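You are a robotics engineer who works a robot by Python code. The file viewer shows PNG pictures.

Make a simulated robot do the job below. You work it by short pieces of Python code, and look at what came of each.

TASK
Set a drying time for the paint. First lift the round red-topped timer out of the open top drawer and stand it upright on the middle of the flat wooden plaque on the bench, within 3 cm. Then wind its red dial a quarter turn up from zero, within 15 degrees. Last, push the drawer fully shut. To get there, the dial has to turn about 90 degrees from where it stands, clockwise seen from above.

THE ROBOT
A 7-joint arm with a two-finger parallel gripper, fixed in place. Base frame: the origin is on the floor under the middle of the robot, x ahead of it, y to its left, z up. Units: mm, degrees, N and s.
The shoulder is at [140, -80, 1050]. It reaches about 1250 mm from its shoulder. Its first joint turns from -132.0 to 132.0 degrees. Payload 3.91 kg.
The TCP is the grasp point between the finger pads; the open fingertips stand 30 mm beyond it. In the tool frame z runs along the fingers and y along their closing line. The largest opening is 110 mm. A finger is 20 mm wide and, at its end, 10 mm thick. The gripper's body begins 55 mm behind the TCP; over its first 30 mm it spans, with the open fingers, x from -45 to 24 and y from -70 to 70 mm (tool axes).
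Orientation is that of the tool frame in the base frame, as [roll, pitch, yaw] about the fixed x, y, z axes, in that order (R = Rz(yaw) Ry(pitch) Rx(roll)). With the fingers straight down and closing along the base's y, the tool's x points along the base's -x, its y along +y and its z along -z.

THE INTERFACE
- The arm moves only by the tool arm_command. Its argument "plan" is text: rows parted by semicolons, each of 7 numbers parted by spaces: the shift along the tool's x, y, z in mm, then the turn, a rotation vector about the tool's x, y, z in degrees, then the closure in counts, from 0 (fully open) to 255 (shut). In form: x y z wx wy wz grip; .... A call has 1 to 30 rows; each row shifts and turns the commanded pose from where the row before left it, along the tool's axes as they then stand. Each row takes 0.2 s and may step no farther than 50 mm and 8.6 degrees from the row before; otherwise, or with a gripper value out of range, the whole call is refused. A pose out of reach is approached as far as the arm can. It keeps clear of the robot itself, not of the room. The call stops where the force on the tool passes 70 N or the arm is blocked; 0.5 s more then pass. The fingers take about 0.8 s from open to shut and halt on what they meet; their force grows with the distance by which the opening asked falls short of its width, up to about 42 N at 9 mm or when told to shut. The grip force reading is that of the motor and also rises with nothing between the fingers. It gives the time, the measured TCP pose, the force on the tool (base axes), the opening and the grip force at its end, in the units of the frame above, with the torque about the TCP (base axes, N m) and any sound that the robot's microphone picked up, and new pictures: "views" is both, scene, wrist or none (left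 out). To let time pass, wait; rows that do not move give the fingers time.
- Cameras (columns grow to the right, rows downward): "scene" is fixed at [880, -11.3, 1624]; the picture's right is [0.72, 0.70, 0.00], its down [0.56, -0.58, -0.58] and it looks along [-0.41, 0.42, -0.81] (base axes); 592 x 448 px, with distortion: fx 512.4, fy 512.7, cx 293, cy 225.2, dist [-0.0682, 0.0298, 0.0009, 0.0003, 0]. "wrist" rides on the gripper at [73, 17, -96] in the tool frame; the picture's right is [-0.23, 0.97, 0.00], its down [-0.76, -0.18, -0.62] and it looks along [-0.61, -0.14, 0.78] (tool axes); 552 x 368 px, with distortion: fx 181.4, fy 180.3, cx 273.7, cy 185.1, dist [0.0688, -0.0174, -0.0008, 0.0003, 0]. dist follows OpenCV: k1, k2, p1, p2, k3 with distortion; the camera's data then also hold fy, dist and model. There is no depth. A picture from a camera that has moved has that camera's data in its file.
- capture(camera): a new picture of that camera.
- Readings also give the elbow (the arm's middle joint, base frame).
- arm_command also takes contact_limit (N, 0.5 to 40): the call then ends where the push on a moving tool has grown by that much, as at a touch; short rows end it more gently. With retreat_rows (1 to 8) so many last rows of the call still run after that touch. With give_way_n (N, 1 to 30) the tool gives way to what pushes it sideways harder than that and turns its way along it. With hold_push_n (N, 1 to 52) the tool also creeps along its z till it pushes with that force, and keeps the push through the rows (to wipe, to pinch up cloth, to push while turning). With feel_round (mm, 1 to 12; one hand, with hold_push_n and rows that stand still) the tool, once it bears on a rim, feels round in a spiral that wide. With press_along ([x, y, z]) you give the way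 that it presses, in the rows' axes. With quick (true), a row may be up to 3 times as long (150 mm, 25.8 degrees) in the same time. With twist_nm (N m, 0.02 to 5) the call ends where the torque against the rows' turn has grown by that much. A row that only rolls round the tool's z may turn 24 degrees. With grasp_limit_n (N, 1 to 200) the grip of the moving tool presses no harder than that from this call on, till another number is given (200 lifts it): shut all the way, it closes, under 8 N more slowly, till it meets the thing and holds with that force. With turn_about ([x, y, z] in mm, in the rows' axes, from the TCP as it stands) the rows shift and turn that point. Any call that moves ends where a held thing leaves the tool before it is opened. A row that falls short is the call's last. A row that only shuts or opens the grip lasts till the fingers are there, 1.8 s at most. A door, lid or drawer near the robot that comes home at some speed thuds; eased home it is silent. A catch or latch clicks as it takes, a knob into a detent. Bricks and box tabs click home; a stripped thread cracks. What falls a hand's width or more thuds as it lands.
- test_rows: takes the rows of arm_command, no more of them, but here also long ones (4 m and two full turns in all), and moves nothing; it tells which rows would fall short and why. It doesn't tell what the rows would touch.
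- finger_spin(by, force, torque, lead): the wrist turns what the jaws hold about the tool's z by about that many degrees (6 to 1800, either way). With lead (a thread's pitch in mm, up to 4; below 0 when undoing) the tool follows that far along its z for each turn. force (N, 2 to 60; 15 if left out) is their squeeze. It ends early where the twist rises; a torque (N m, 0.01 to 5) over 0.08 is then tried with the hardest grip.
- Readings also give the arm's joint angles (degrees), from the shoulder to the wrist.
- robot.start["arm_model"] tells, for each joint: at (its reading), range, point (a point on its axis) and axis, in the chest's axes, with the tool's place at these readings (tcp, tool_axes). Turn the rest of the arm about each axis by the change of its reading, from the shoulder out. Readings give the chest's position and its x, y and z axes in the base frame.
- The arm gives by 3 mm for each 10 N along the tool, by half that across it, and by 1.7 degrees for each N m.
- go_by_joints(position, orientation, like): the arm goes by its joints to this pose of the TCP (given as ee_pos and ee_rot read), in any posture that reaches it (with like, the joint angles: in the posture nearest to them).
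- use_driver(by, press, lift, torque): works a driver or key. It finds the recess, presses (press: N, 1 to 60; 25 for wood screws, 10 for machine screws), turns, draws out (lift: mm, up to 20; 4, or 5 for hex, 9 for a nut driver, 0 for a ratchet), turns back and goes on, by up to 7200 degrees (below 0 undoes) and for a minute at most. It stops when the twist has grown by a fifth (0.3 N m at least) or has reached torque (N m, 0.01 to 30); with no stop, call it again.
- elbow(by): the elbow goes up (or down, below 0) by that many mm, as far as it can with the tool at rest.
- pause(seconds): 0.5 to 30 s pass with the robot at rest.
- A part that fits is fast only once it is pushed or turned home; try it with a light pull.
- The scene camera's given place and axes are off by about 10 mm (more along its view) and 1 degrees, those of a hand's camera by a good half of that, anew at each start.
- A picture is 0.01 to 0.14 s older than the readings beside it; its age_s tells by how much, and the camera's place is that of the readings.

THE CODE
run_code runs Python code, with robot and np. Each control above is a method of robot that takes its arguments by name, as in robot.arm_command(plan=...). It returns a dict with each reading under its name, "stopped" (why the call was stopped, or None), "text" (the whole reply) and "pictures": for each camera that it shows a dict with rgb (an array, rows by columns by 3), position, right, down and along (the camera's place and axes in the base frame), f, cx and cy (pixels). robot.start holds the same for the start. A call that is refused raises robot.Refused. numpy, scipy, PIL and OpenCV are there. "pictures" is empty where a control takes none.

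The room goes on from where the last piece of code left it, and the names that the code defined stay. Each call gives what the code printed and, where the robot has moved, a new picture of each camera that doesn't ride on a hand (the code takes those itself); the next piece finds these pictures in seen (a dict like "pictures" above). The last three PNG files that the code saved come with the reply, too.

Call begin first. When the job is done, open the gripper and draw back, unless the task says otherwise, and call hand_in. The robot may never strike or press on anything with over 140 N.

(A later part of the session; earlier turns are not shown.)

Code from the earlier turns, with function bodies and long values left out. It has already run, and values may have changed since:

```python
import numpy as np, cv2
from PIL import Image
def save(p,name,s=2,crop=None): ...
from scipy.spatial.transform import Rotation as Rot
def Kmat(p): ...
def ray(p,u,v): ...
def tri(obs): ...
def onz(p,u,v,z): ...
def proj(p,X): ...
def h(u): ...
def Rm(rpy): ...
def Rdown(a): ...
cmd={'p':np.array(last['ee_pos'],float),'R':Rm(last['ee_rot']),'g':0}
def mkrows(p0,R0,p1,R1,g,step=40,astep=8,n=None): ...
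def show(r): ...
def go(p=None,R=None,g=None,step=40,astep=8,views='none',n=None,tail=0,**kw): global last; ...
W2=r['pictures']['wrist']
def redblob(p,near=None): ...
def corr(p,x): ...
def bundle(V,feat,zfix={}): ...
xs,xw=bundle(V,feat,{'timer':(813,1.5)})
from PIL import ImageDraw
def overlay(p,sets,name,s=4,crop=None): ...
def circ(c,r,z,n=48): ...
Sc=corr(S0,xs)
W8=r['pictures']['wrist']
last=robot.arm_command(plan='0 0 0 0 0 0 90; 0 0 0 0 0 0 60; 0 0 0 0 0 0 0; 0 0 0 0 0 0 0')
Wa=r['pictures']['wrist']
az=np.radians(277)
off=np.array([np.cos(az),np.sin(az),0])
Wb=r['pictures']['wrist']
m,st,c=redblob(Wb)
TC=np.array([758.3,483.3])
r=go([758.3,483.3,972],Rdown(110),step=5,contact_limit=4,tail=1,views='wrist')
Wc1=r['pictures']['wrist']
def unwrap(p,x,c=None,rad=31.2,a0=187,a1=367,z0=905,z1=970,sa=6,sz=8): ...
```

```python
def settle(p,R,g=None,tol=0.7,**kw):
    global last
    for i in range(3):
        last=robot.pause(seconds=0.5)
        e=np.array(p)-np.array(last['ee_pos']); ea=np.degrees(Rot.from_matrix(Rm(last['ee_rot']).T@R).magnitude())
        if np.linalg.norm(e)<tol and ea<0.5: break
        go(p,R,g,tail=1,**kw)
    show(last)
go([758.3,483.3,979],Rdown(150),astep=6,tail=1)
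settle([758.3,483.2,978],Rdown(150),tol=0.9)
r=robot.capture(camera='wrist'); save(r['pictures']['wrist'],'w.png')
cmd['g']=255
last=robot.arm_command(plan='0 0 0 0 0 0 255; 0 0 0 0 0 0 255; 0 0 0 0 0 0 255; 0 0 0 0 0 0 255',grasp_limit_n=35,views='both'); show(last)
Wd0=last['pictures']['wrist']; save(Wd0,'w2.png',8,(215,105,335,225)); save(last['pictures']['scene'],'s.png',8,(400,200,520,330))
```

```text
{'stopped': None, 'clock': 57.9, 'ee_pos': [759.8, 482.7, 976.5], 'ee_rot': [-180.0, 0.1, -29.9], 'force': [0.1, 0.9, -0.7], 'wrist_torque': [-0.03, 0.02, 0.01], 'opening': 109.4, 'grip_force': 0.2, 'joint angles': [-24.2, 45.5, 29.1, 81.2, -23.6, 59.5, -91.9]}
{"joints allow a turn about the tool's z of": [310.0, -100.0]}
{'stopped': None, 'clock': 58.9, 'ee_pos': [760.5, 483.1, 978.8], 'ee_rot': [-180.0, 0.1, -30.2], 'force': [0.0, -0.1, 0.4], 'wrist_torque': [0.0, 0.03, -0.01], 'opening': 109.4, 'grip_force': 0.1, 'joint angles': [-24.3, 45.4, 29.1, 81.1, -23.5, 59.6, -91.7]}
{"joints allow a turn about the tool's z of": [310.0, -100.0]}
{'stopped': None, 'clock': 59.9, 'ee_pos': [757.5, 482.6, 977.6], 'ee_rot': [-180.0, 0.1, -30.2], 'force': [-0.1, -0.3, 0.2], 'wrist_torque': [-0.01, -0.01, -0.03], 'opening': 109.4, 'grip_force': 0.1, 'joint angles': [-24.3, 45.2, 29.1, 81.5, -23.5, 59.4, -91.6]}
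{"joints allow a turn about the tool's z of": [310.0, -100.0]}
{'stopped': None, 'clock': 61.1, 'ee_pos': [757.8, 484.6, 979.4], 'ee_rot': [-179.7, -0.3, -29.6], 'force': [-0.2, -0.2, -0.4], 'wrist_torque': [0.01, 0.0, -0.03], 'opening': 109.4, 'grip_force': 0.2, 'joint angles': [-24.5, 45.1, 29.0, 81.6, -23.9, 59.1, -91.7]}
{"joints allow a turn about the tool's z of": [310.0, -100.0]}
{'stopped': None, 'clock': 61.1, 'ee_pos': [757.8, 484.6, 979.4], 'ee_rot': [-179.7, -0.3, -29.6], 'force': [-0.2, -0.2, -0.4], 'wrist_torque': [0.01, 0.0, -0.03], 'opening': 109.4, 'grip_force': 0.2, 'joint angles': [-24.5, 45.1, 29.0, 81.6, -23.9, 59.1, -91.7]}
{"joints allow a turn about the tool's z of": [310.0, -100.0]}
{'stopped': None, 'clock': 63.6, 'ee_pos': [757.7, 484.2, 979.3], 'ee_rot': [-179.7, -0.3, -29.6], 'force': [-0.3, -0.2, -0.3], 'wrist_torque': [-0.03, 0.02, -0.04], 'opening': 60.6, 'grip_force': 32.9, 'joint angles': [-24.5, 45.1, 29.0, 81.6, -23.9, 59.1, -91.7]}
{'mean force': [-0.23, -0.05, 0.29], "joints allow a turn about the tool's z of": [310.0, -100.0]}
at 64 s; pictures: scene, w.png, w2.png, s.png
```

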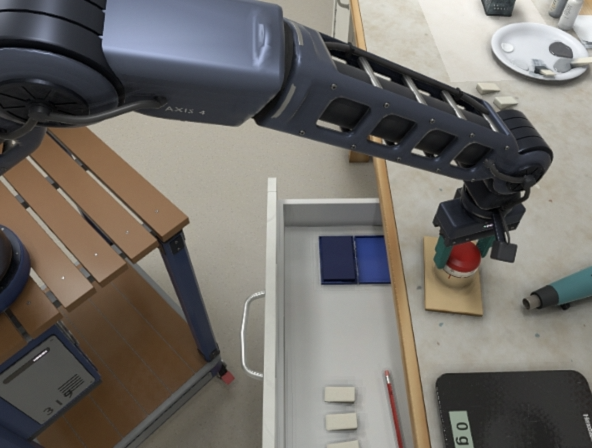

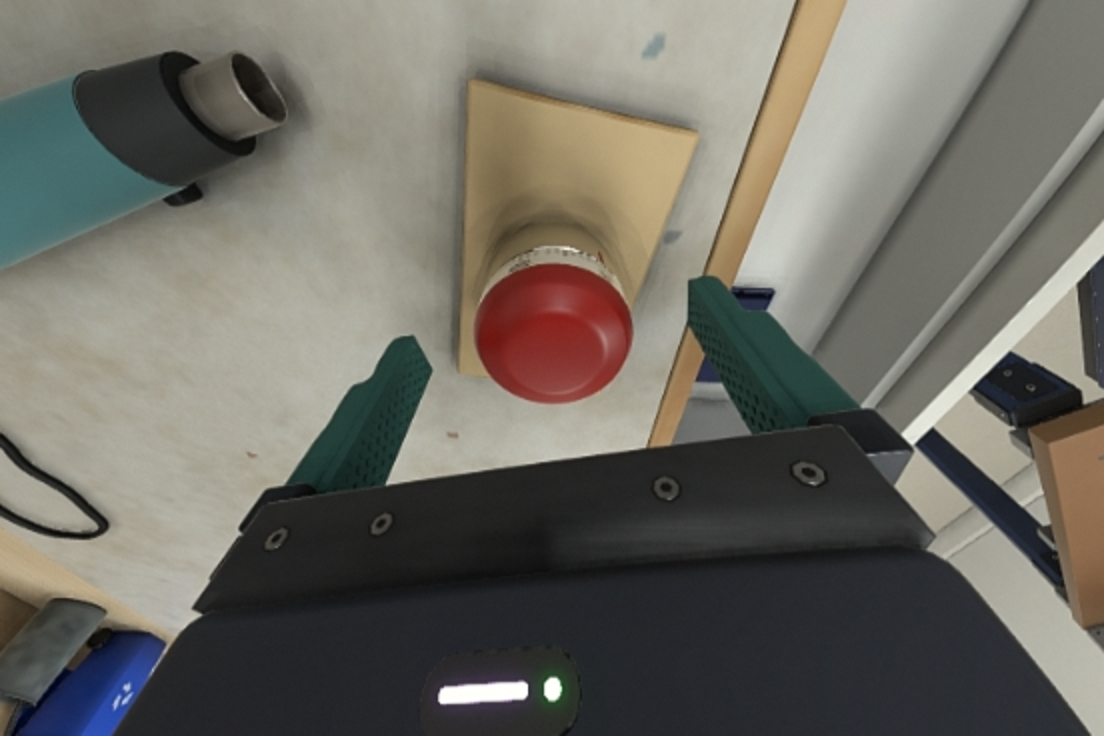

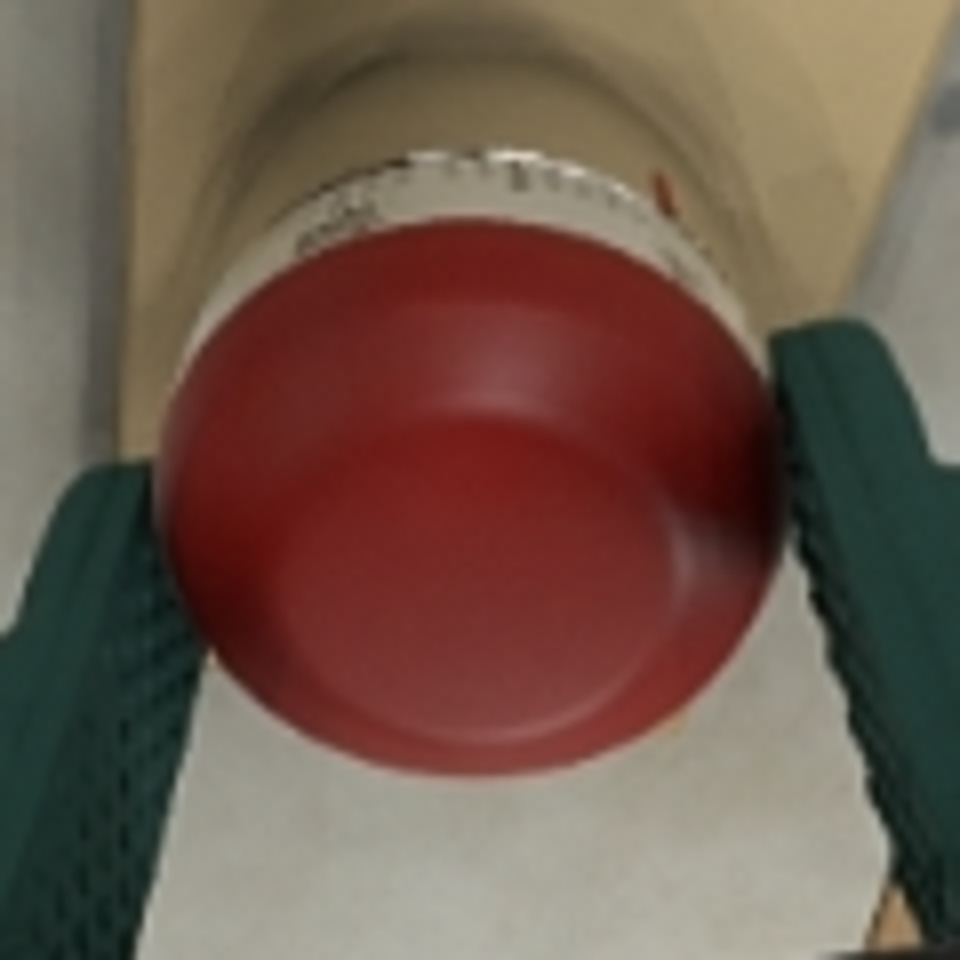

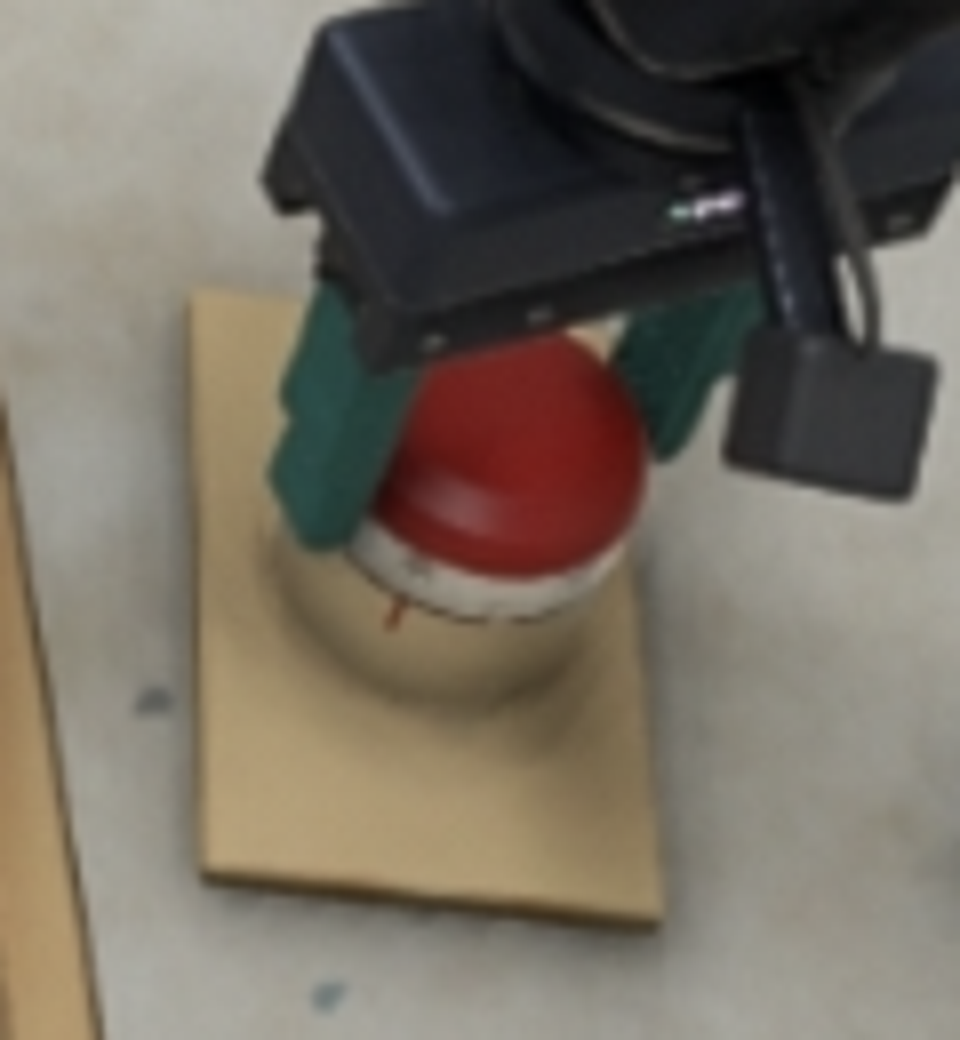

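```python
last=robot.arm_command(plan='; '.join(['0 0 0 0 0 0 255']*6),hold_push_n=15); show(last)
yaw0=last['ee_rot'][2]
last=robot.arm_command(plan='; '.join(['0 0 0 0 0 3 255']*10+['0 0 0 0 0 0 255']*2),hold_push_n=15,views='both'); show(last)
Wd1=last['pictures']['wrist']; save(Wd1,'w2.png',8,(215,105,335,225)); save(last['pictures']['scene'],'s.png',8,(400,200,520,330))
unwrap(Wd1,xw,c=np.array(last['ee_pos'][:2])).save('u1.png')
```

```text
{'stopped': None, 'clock': 65.1, 'ee_pos': [757.8, 484.4, 979.2], 'ee_rot': [-179.8, -0.4, -29.7], 'force': [-1.0, -1.5, 14.0], 'wrist_torque': [-0.01, 0.05, 0.0], 'opening': 60.6, 'grip_force': 32.7, 'joint angles': [-24.5, 45.2, 29.0, 81.6, -24.0, 59.1, -91.7]}
{'mean force': [-0.92, -0.96, 13.05], "joints allow a turn about the tool's z of": [310.0, -100.0]}
{'stopped': None, 'clock': 67.7, 'ee_pos': [758.0, 484.8, 979.1], 'ee_rot': [-179.6, -0.3, -59.6], 'force': [-0.7, -0.9, 15.0], 'wrist_torque': [-0.12, 0.14, 0.06], 'opening': 60.6, 'grip_force': 33.0, 'joint angles': [-28.6, 43.8, 22.2, 81.5, -18.5, 57.9, -65.4]}
{'mean force': [-1.04, -0.06, 14.85], "joints allow a turn about the tool's z of": [280.0, -130.0]}
at 68 s; pictures: scene, w2.png, s.png, u1.png
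```

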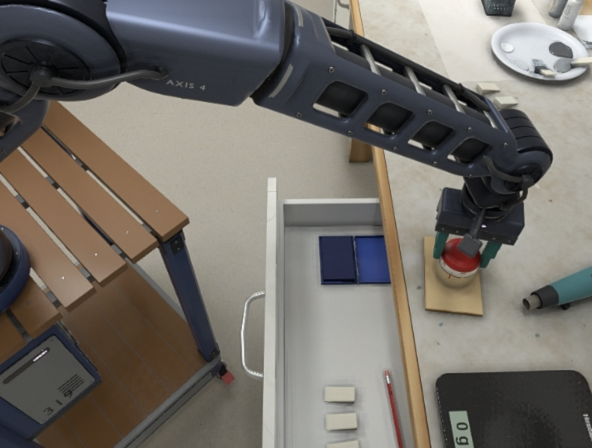

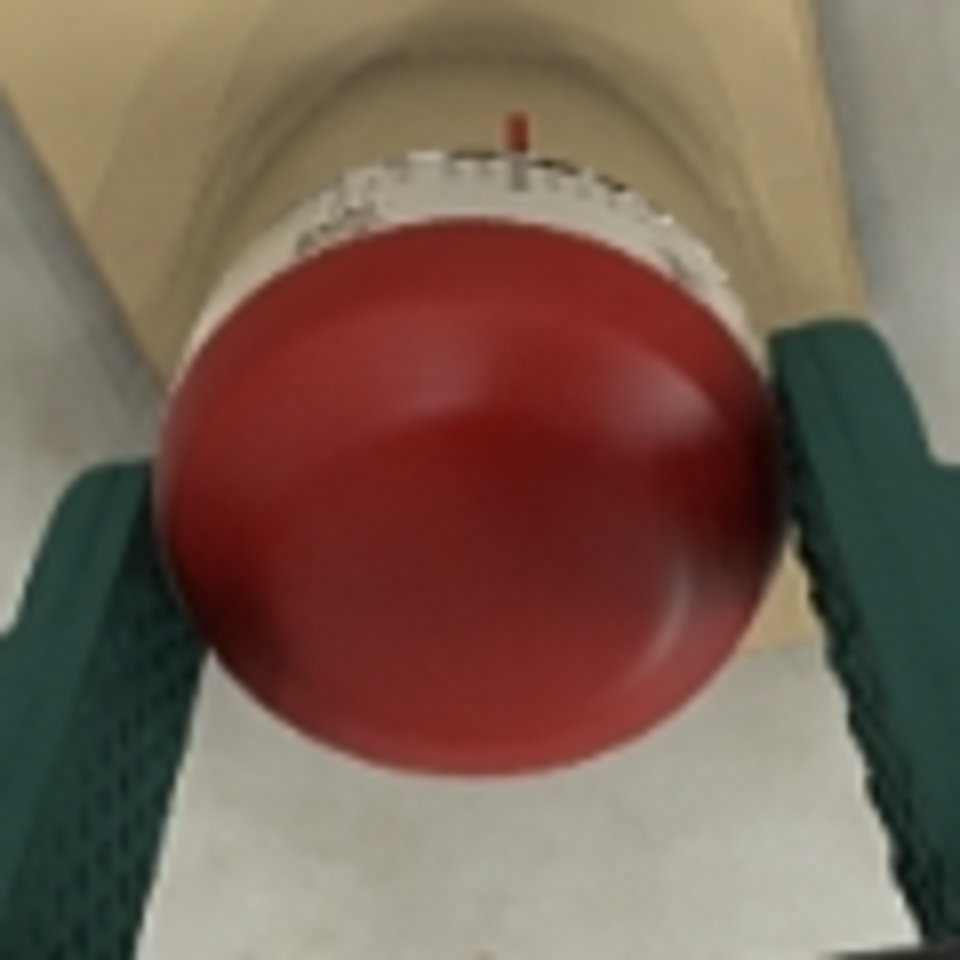

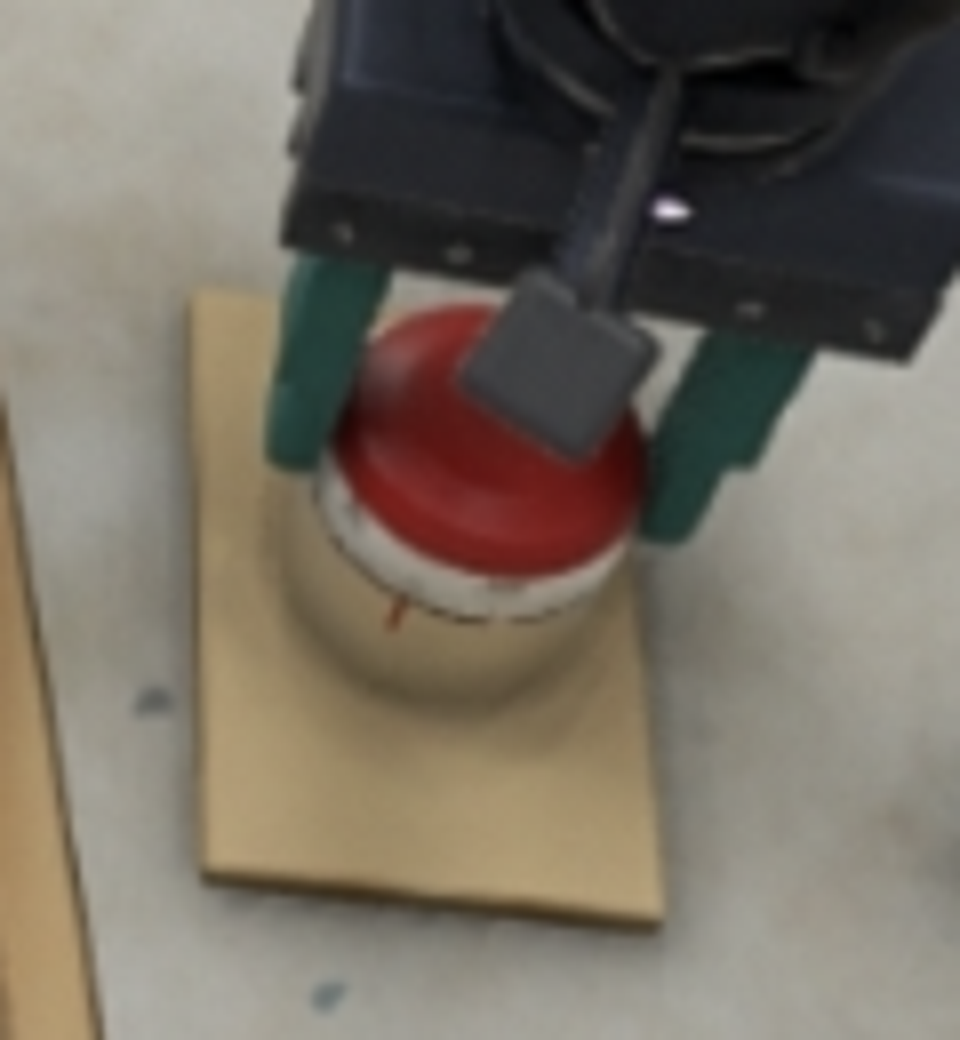

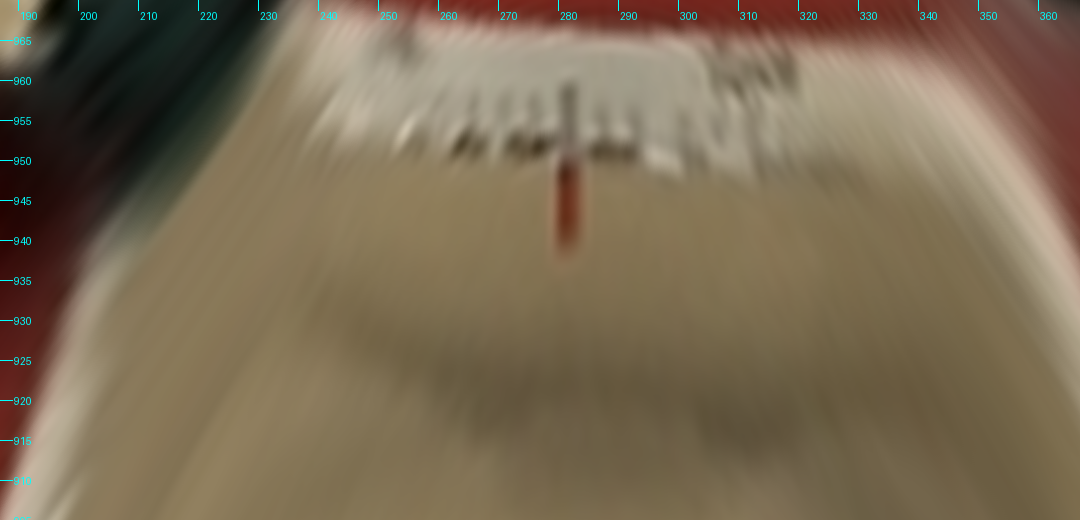

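```python
last=robot.arm_command(plan='; '.join(['0 0 0 0 0 3.05 255']*20+['0 0 0 0 0 0 255']*2),hold_push_n=15,views='both'); show(last); print(last['text'])
print('turned',yaw0-last['ee_rot'][2])
Wd2=last['pictures']['wrist']; save(Wd2,'w2.png',8,(215,105,335,225)); save(last['pictures']['scene'],'s.png',8,(400,200,520,330))
```

```text
{'stopped': None, 'clock': 72.3, 'ee_pos': [758.2, 484.5, 979.2], 'ee_rot': [-179.6, 0.2, -120.4], 'force': [1.6, 1.3, 13.8], 'wrist_torque': [-0.05, 0.08, 0.04], 'opening': 60.6, 'grip_force': 33.0, 'joint angles': [-37.2, 42.3, 8.4, 81.4, -7.2, 56.7, -12.3]}
{'mean force': [-0.68, -0.85, 15.64], "joints allow a turn about the tool's z of": [220.0, -190.0]}
clock: 72.3
ee_pos: [758.2, 484.5, 979.2]
ee_rot: [-179.6, 0.2, -120.4]
force: [1.6, 1.3, 13.8]
mean force: [-0.68, -0.85, 15.64]
wrist_torque: [-0.05, 0.08, 0.04]
opening: 60.6
grip_force: 33.0
joint angles: [-37.2, 42.3, 8.4, 81.4, -7.2, 56.7, -12.3]
elbow: [451.5, 168.4, 1421.9]
joints allow a turn about the tool's z of: [220.0, -190.0]
chest position: [140.1, 0.1, 1049.4]
chest axes: [[1.0, 0.0, 0.0002], [0.0, 1.0, 0.0002], [-0.0002, -0.0002, 1.0]]
turned 90.7
at 72 s; pictures: scene, w2.png, s.png
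```

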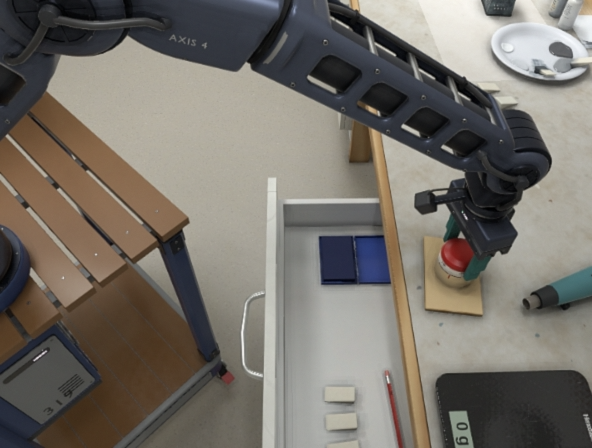

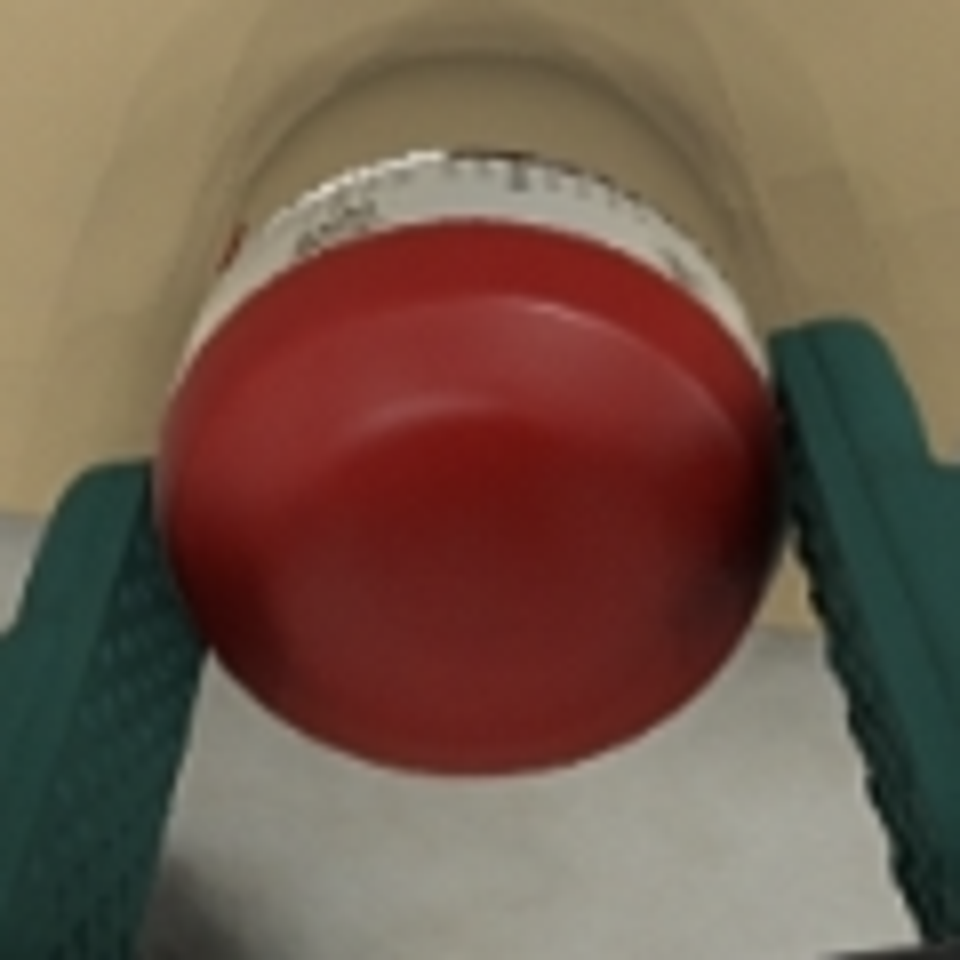

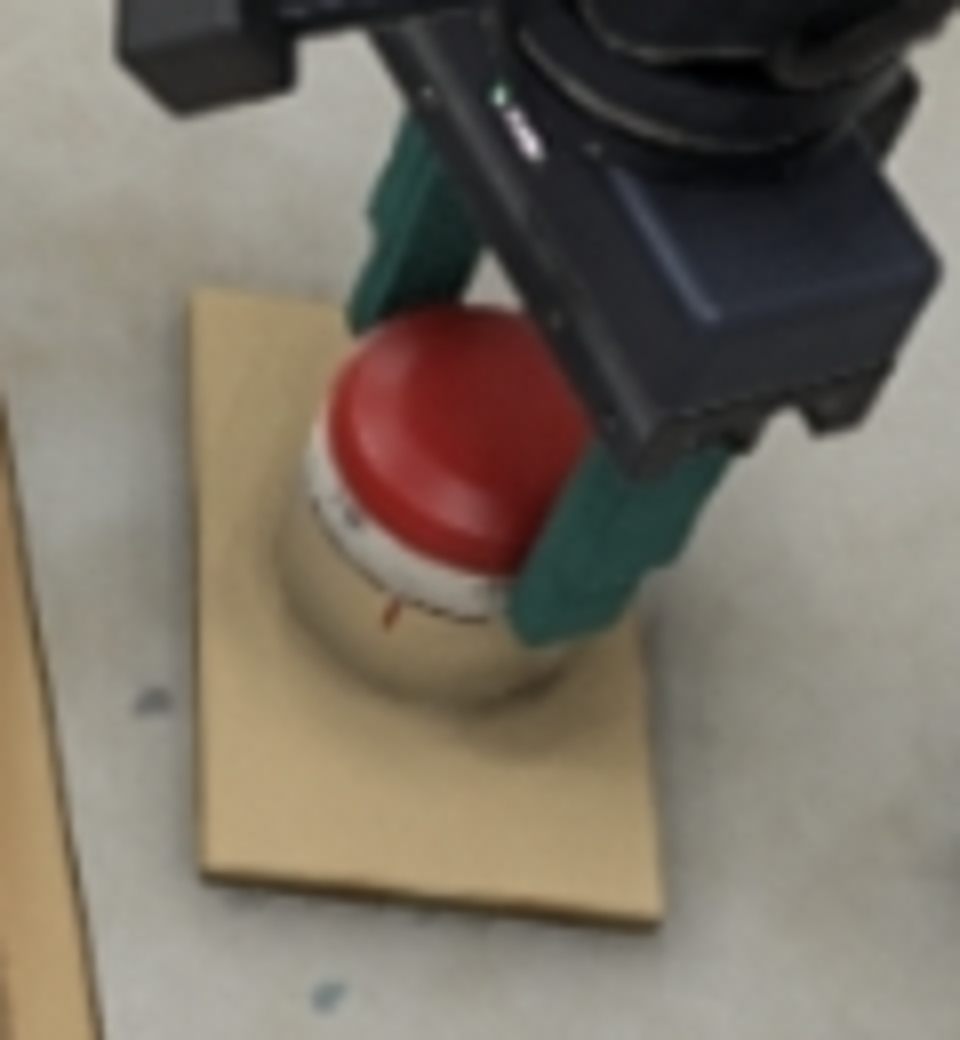

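```python
last=robot.arm_command(plan='; '.join(['0 0 0 0 0 0 255']*6),hold_push_n=2); show(last)
cmd['g']=0
last=robot.arm_command(plan='0 0 0 0 0 0 95; 0 0 0 0 0 0 60; 0 0 0 0 0 0 0; 0 0 0 0 0 0 0'); show(last)
go([758.3,483.5,1020],Rdown(60),step=12)
go([758.3,483.5,1020],Rdown(112))
r=go(np.array([758.3,483.5,1012])+off*25,Rdown(112),tail=2,views='both'); We=r['pictures']['wrist']; t_e=r['clock']
m,st,c=redblob(We); save(We,'w2.png',8,(int(c[0])-55,int(c[1])-65,int(c[0])+55,int(c[1])+45))
unwrap(We,xw,c=np.array([758.8,481.5])).save('u1.png')
```

```text
{'stopped': None, 'clock': 73.7, 'ee_pos': [757.7, 483.7, 980.0], 'ee_rot': [-179.6, 0.2, -120.4], 'force': [0.1, 1.0, 2.6], 'wrist_torque': [0.0, 0.04, -0.01], 'opening': 60.6, 'grip_force': 33.5, 'joint angles': [-37.2, 42.2, 8.4, 81.5, -7.2, 56.6, -12.2]}
{'mean force': [0.98, 0.46, 5.31], "joints allow a turn about the tool's z of": [220.0, -190.0]}
{'stopped': None, 'clock': 75.7, 'ee_pos': [757.3, 483.7, 978.1], 'ee_rot': [-179.6, 0.0, -120.9], 'force': [-0.7, -0.1, -0.3], 'wrist_torque': [-0.02, 0.01, -0.02], 'opening': 109.9, 'grip_force': 0.0, 'joint angles': [-37.3, 42.3, 8.2, 81.5, -7.1, 56.6, -11.8]}
{'mean force': [0.39, -0.1, 0.71], "joints allow a turn about the tool's z of": [220.0, -190.0]}
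{'stopped': None, 'clock': 77.0, 'ee_pos': [758.0, 485.4, 1019.5], 'ee_rot': [180.0, 0.1, -119.9], 'force': [0.2, 0.6, -0.4], 'wrist_torque': [0.0, 0.0, 0.02], 'opening': 109.9, 'grip_force': 0.1, 'joint angles': [-36.7, 40.3, 9.1, 79.9, -6.7, 60.3, -13.3]}
{"joints allow a turn about the tool's z of": [220.0, -190.0]}
{'stopped': None, 'clock': 78.8, 'ee_pos': [758.2, 482.0, 1021.0], 'ee_rot': [-179.9, 0.1, -67.8], 'force': [-0.5, 0.7, 0.5], 'wrist_torque': [0.01, -0.01, 0.02], 'opening': 109.9, 'grip_force': 0.1, 'joint angles': [-29.1, 41.5, 21.1, 80.1, -15.7, 61.3, -59.2]}
{"joints allow a turn about the tool's z of": [270.0, -130.0]}
{'stopped': None, 'clock': 79.4, 'ee_pos': [761.8, 461.0, 1012.7], 'ee_rot': [-179.8, 0.1, -67.8], 'force': [0.3, -0.6, 0.0], 'wrist_torque': [0.0, -0.03, -0.03], 'opening': 109.9, 'grip_force': 0.1, 'joint angles': [-27.5, 40.6, 21.1, 82.9, -15.7, 59.3, -60.2]}
{'mean force': [0.19, -0.65, -0.32], "joints allow a turn about the tool's z of": [280.0, -140.0]}
at 79 s; pictures: scene, w2.png, u1.png
```

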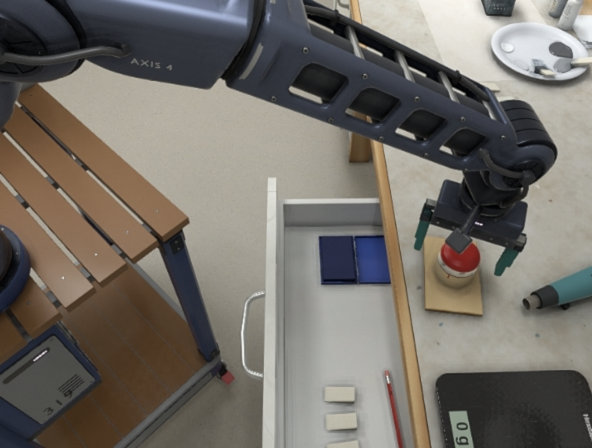

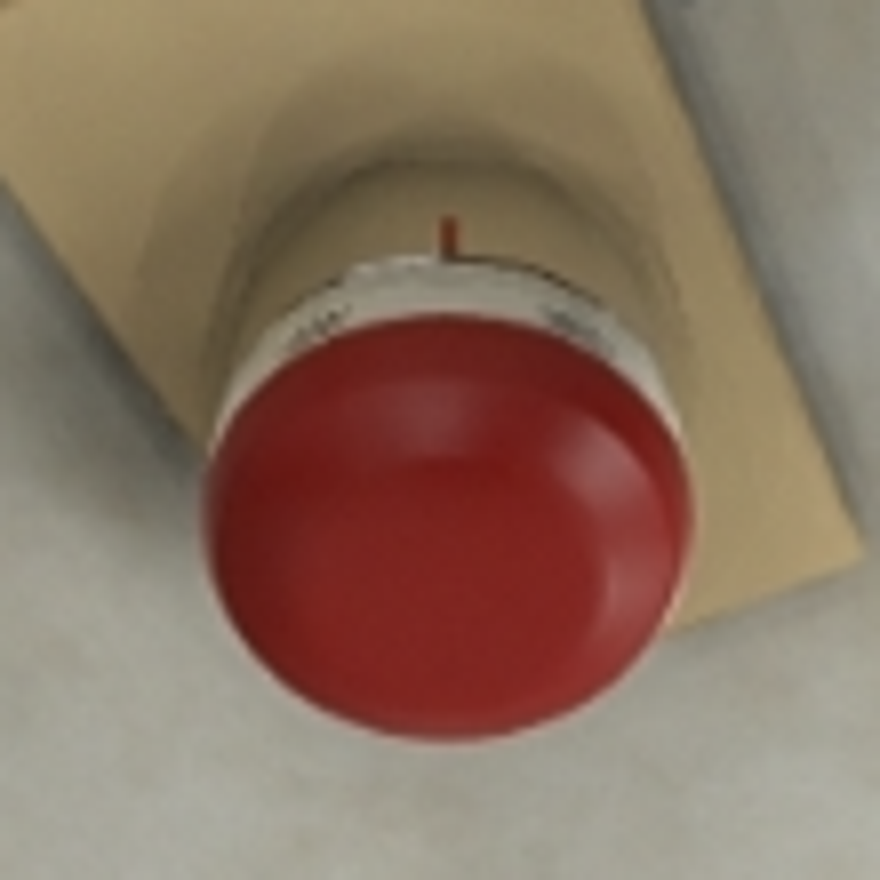

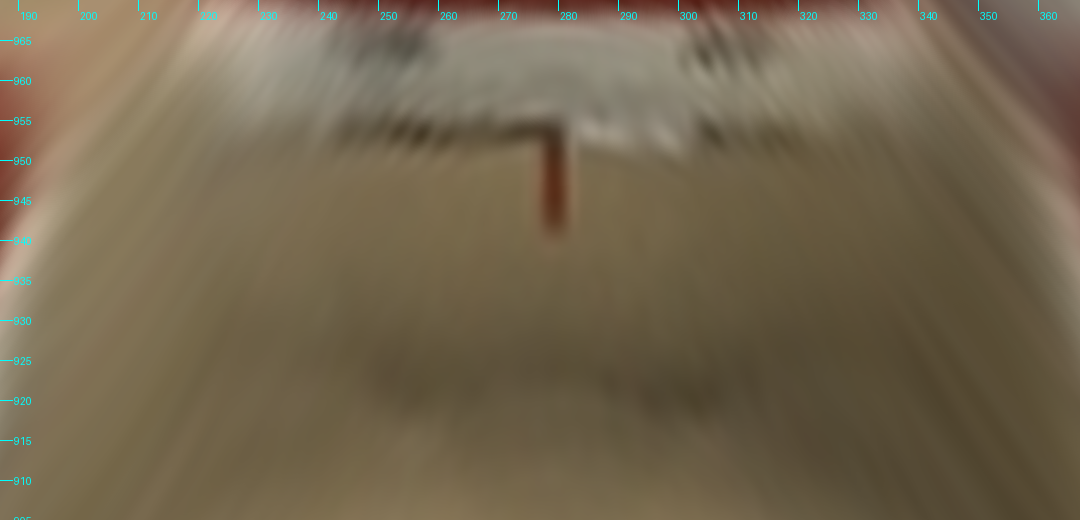

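```python
uh=np.array([1,1,0])/2**.5; vh=np.array([-1,1,0])/2**.5; zh=np.array([0,0,1.])
def UV(X): X=np.array(X);return np.array([X@uh,X@vh,X[2]]).round(1)
def XY(u,v,z): return u*uh+v*vh+z*zh
for s in [(486,668),(492,610),(488,730),(527,586),(524,752)]: print('handle',UV(onz(Sc,h(s[0]),h(s[1]),799)))
for s in [(536,356),(526,890),(553,356),(551,890)]: print('front',UV(onz(Sc,h(s[0]),h(s[1]),868)))
for s in [(757,400),(835,890),(775,400),(857,890)]: print('bench',UV(onz(Sc,h(s[0]),h(s[1]),902)))
for z in (800,850,880): print('cart corner',onz(Sc,h(377),h(437),z),UV(onz(Sc,h(377),h(437),z)))
def Rlean(a): return Rot.from_rotvec(-vh*a,degrees=True).as_matrix()@Rdown(45)
print(Rlean(25)[:,2])
go([758,470,1050],Rdown(100),step=15)
go(XY(520,-245,1030),Rdown(45),step=25)
p0=np.array(last['ee_pos']);R0=Rm(last['ee_rot'])
rows=mkrows(p0,R0,XY(480,-245,930),Rlean(25),255,n=1)+mkrows(XY(480,-245,930),Rlean(25),XY(480,-245,810),Rlean(25),255,n=1)+mkrows(XY(480,-245,810),Rlean(25),XY(760,-245,810),Rlean(25),255,n=1)
print(robot.test_rows(plan='; '.join(rows))['text'])
```

```text
handle [ 530.4 -248.3  799. ]
handle [ 532.9 -191.7  799. ]
handle [ 534.9 -304.6  799. ]
handle [ 563.9 -167.2  799. ]
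handle [ 565.7 -323.7  799. ]
front [569.8  52.5 868. ]
front [ 574.2 -449.6  868. ]
front [586.7  52.4 868. ]
front [ 591.8 -449.6  868. ]
bench [775.3 -33.  902. ]
bench [ 784.5 -459.6  902. ]
bench [791.8 -33.1 902. ]
bench [ 799.4 -459.8  902. ]
cart corner [283.9 290.7 800. ] [406.3   4.8 800. ]
cart corner [320.  272.6 850. ] [419.  -33.5 850. ]
cart corner [341.6 261.8 880. ] [426.7 -56.4 880. ]
[ 0.29883624  0.29883624 -0.90630779]
{'stopped': None, 'clock': 80.5, 'ee_pos': [759.4, 467.5, 1050.3], 'ee_rot': [179.8, 0.0, -80.1], 'force': [0.0, 0.0, 0.1], 'wrist_torque': [-0.02, 0.01, -0.01], 'opening': 109.9, 'grip_force': 0.0, 'joint angles': [-29.6, 39.0, 18.8, 80.4, -13.0, 62.9, -49.3]}
{"joints allow a turn about the tool's z of": [260.0, -150.0]}
{'stopped': None, 'clock': 84.0, 'ee_pos': [538.4, 195.3, 1028.2], 'ee_rot': [179.7, -0.3, -135.2], 'force': [1.0, 0.1, -0.1], 'wrist_torque': [0.01, -0.03, 0.03], 'opening': 109.9, 'grip_force': 0.0, 'joint angles': [-25.8, 8.3, 9.3, 130.4, -1.7, 41.7, -8.4]}
{"joints allow a turn about the tool's z of": [190.0, -170.0]}
would fall short: row 1, 2 (row 1: joint 4 at its end (1 is at the shoulder); short by 12.0 mm and 3.0 degrees; another posture of the arm reaches the last pose)
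at 84 s; pictures: scene
```

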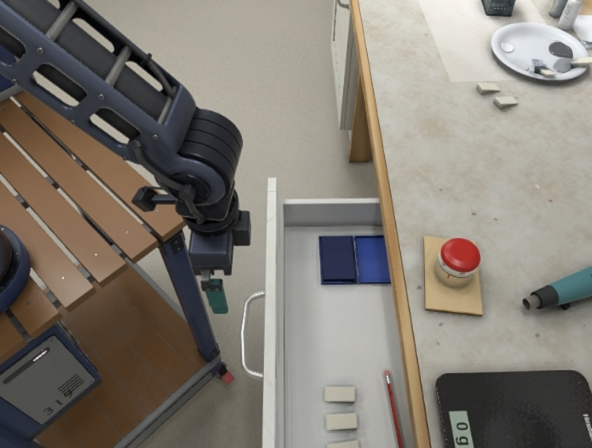

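```python
p0=np.array(last['ee_pos']);R0=Rm(last['ee_rot'])
A=XY(490,-246,900);B=XY(490,-246,812);C=XY(640,-246,812);D=XY(610,-246,812);E=XY(760,-246,812)
rows=mkrows(p0,R0,A,Rlean(12),255,n=1)+mkrows(A,Rlean(12),B,Rlean(12),255,n=1)+mkrows(B,Rlean(12),C,Rlean(12),255,n=1)+mkrows(C,Rlean(12),D,Rlean(30),255,n=1)+mkrows(D,Rlean(30),E,Rlean(30),255,n=1)
t=robot.test_rows(plan='; '.join(rows))['text'];print(t)
if 'would fall short' not in t:
    r=go(A,Rlean(12),g=255,step=20,astep=3,tail=2,views='both'); Wh=r['pictures']['wrist']; save(Wh,'w.png')
```

```text
every row is in reach
{'stopped': None, 'clock': 86.4, 'ee_pos': [518.7, 171.9, 899.8], 'ee_rot': [-179.8, 12.1, -135.1], 'force': [0.4, 0.4, -0.3], 'wrist_torque': [-0.01, 0.01, -0.04], 'opening': 21.6, 'grip_force': 0.1, 'joint angles': [-24.0, 17.2, 9.2, 143.0, -2.0, 8.1, -10.3]}
{'mean force': [0.33, 0.06, -0.06], "joints allow a turn about the tool's z of": [260.0, -230.0]}
at 87 s; pictures: scene, w.png
```

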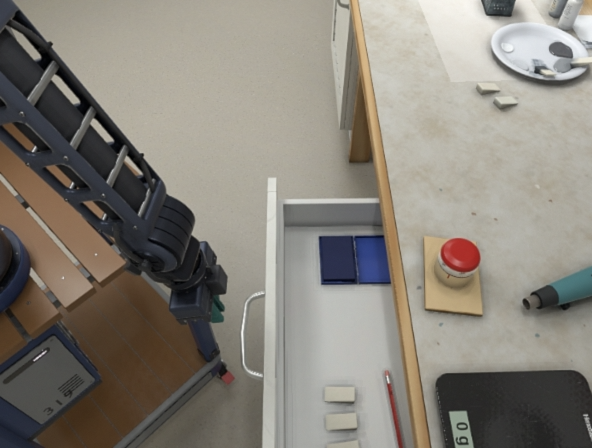

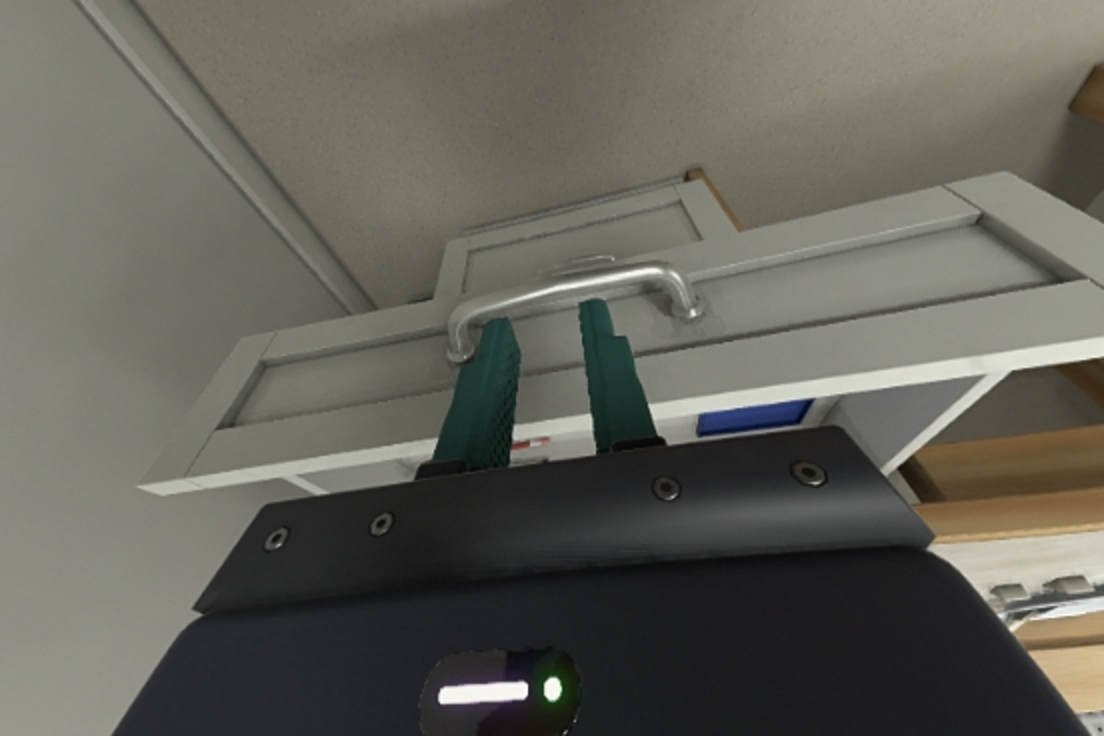

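```python
Whc=corr(Wh,xw)
for n,s,w in [('postA',(527,586),(692,312)),('postB',(524,752),(458,354)),('barmid',(486,668),(560,288))]:
    X,e=tri([(Sc,h(s[0]),h(s[1])),(Whc,h(w[0]),h(w[1]))]);print(n,UV(X),e)
X,e=tri([(corr(W8,xw),h(376),h(124)),(corr(W2,xw),h(283),h(123)),(Whc,h(458),h(354))]);print(UV(X),e)
X,e=tri([(corr(W8,xw),h(15),h(226)),(Whc,h(137),h(487))]);print('front near top outer',UV(X),e)
r=go(XY(488,-246,812),Rlean(12),step=5,contact_limit=5,tail=1,views='both'); Wi=r['pictures']['wrist']; save(Wi,'w.png')
```

```text
postA [ 564.8 -168.4  807.2] [np.float64(3.0), np.float64(3.0)]
postB [ 565.8 -326.4  805.6] [np.float64(0.3), np.float64(0.3)]
barmid [ 531.2 -246.4  798.4] [np.float64(1.7), np.float64(1.7)]
[ 567.6 -325.3  802.6] [np.float64(1.2), np.float64(1.4), np.float64(2.5)]
front near top outer [ 570.5 -543.5  869.5] [np.float64(0.3), np.float64(0.3)]
{'stopped': None, 'clock': 91.0, 'ee_pos': [521.3, 171.0, 812.9], 'ee_rot': [-179.9, 12.2, -134.7], 'force': [0.0, 0.2, -0.4], 'wrist_torque': [-0.01, 0.01, 0.0], 'opening': 0.0, 'grip_force': 12.1, 'joint angles': [-27.7, 29.1, 5.1, 142.9, -3.3, -3.7, -10.1]}
{"joints allow a turn about the tool's z of": [270.0, -240.0]}
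at 91 s; pictures: scene, w.png
```

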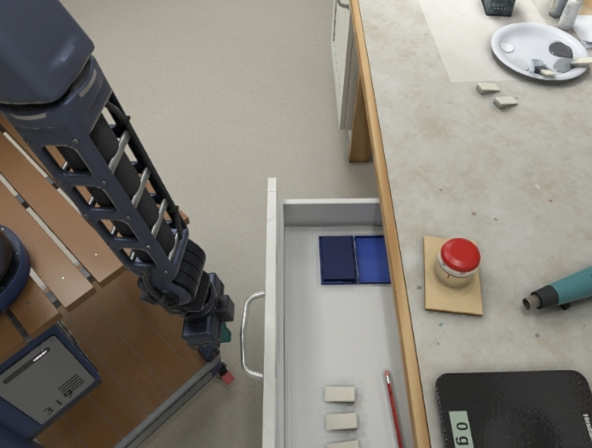

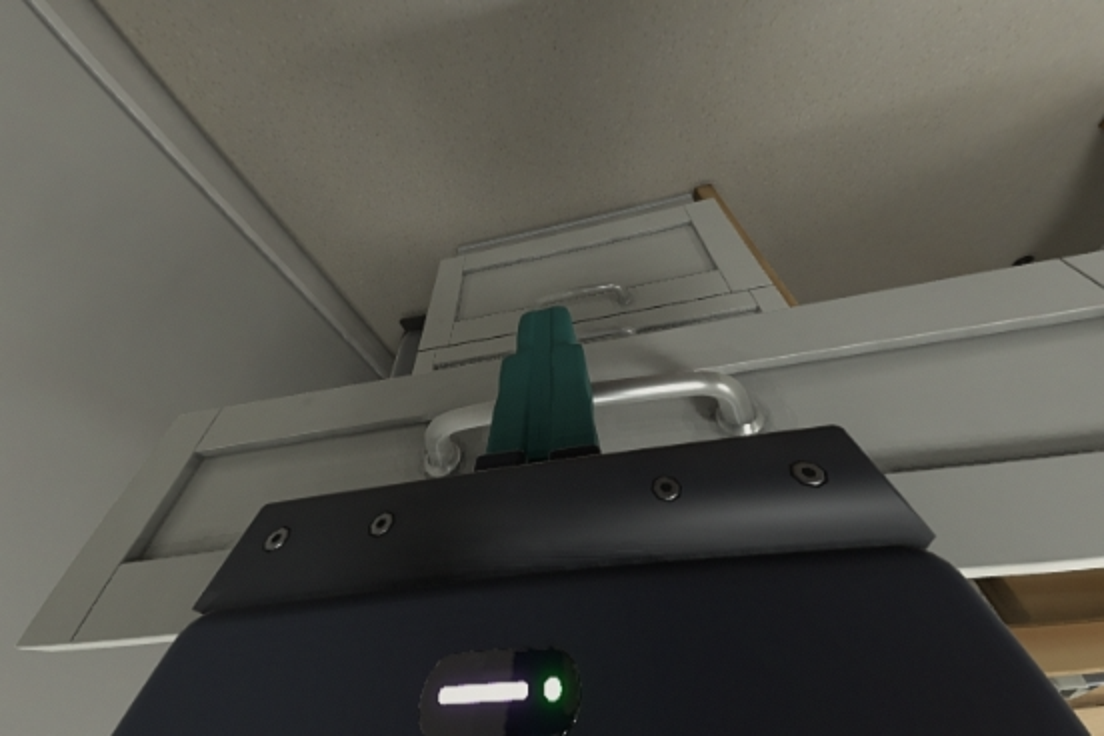

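```python
r=go(XY(540,-246,813),Rlean(12),step=3,contact_limit=25); print(UV(r['ee_pos']))
if not r['stopped']:
    r=go(XY(625,-246,813),Rlean(12),step=4,contact_limit=20,views='both'); print(UV(r['ee_pos'])); save(r['pictures']['wrist'],'w.png')
```

```text
{'stopped': None, 'clock': 94.9, 'ee_pos': [556.3, 208.8, 812.4], 'ee_rot': [-179.8, 11.6, -134.8], 'force': [-1.8, -4.0, -3.0], 'wrist_torque': [-0.11, 0.06, -0.01], 'opening': 0.0, 'grip_force': 12.0, 'joint angles': [-30.2, 30.9, 4.2, 136.8, -2.3, 1.0, -9.2]}
{"joints allow a turn about the tool's z of": [270.0, -320.0]}
[ 541.  -245.7  812.4]
{'stopped': None, 'clock': 99.6, 'ee_pos': [615.7, 268.8, 813.1], 'ee_rot': [179.7, 12.0, -135.4], 'force': [-1.6, -4.1, 0.0], 'wrist_torque': [-0.05, -0.01, -0.04], 'opening': 0.0, 'grip_force': 12.4, 'joint angles': [-31.8, 34.4, 4.3, 126.5, -1.4, 7.3, -8.1]}
{"joints allow a turn about the tool's z of": [250.0, -230.0]}
[ 625.4 -245.3  813.1]
at 100 s; pictures: scene, w.png
```

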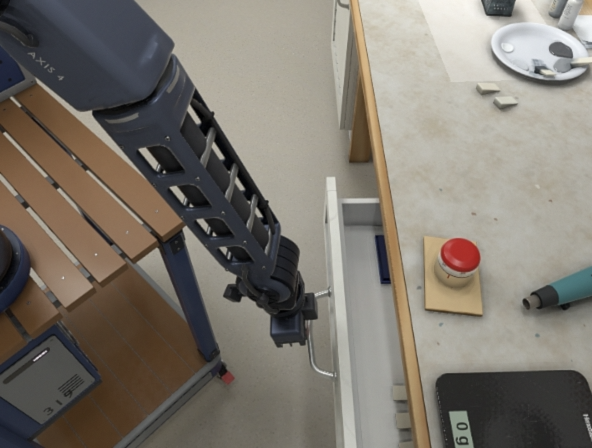

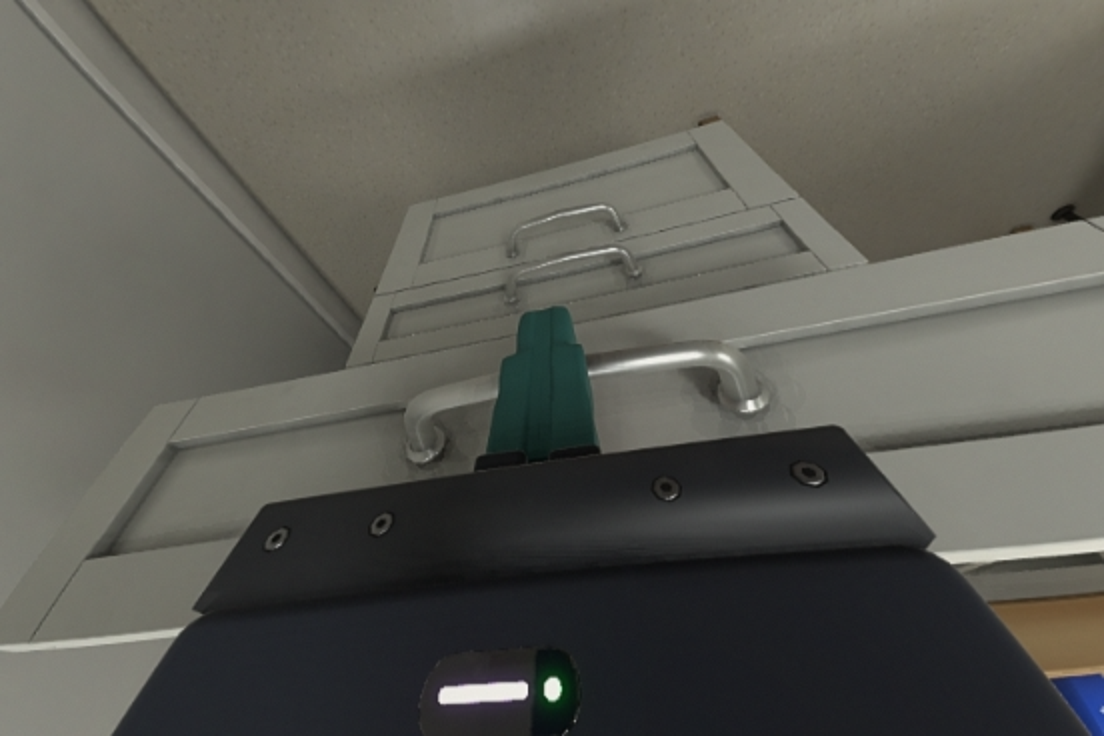

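```python
Wj=r['pictures']['wrist']; Wic=corr(Wi,xw); Wjc=corr(Wj,xw)
for n,o in [('botR',[(Whc,702,180),(Wic,714,199),(Wjc,721,120)]),('botL',[(Whc,446,240),(Wic,440,259),(Wjc,409,205)]),('seamR',[(Wic,772,285),(Wjc,799,198)]),('seamL',[(Wic,417,351),(Wjc,375,295)])]:
    X,e=tri([(p,h(a),h(b)) for p,a,b in o]);print(n,UV(X),e)
go(XY(600,-246,812),Rlean(12),step=8)
r=go(XY(600,-246,806),Rlean(30),astep=2.5,tail=1); print(UV(r['ee_pos']))
if not r['stopped']:
    r=go(XY(690,-246,806),Rlean(30),step=4,contact_limit=20,views='both'); print(UV(r['ee_pos'])); save(r['pictures']['wrist'],'w.png'); save(r['pictures']['scene'],'s.png',4,(250,170,470,440))
```

```text
botR [811.1  48.8 172.8] [np.float64(1.3), np.float64(1.1), np.float64(2.3)]
botL [ 821.7 -547.2  142.5] [np.float64(1.8), np.float64(1.3), np.float64(0.6)]
seamR [820.   52.5 442.2] [np.float64(0.3), np.float64(0.3)]
seamL [ 819.5 -542.8  438.8] [np.float64(1.6), np.float64(1.6)]
{'stopped': None, 'clock': 100.9, 'ee_pos': [598.9, 250.1, 813.4], 'ee_rot': [-179.8, 12.3, -134.9], 'force': [1.1, -0.1, 0.0], 'wrist_torque': [-0.01, -0.02, 0.0], 'opening': 0.0, 'grip_force': 12.2, 'joint angles': [-31.6, 33.4, 4.0, 129.7, -2.0, 4.9, -8.5]}
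{"joints allow a turn about the tool's z of": [250.0, -230.0]}
{'stopped': None, 'clock': 103.0, 'ee_pos': [597.1, 250.2, 805.5], 'ee_rot': [-179.9, 29.8, -135.0], 'force': [-0.6, 0.1, 0.0], 'wrist_torque': [-0.03, 0.01, 0.03], 'opening': 0.0, 'grip_force': 11.9, 'joint angles': [-25.0, 35.0, 9.8, 136.7, -2.7, -20.5, -10.6]}
{"joints allow a turn about the tool's z of": [300.0, -270.0]}
[ 599.1 -245.3  805.5]
{'stopped': None, 'clock': 108.0, 'ee_pos': [659.6, 313.0, 804.8], 'ee_rot': [-179.9, 29.8, -135.1], 'force': [-1.6, -3.5, -2.4], 'wrist_torque': [-0.06, 0.07, -0.01], 'opening': 0.0, 'grip_force': 11.9, 'joint angles': [-28.1, 38.2, 8.8, 125.9, -0.8, -13.2, -10.6]}
{"joints allow a turn about the tool's z of": [300.0, -280.0]}
[ 687.7 -245.1  804.8]
at 108 s; pictures: scene, w.png, s.png
```

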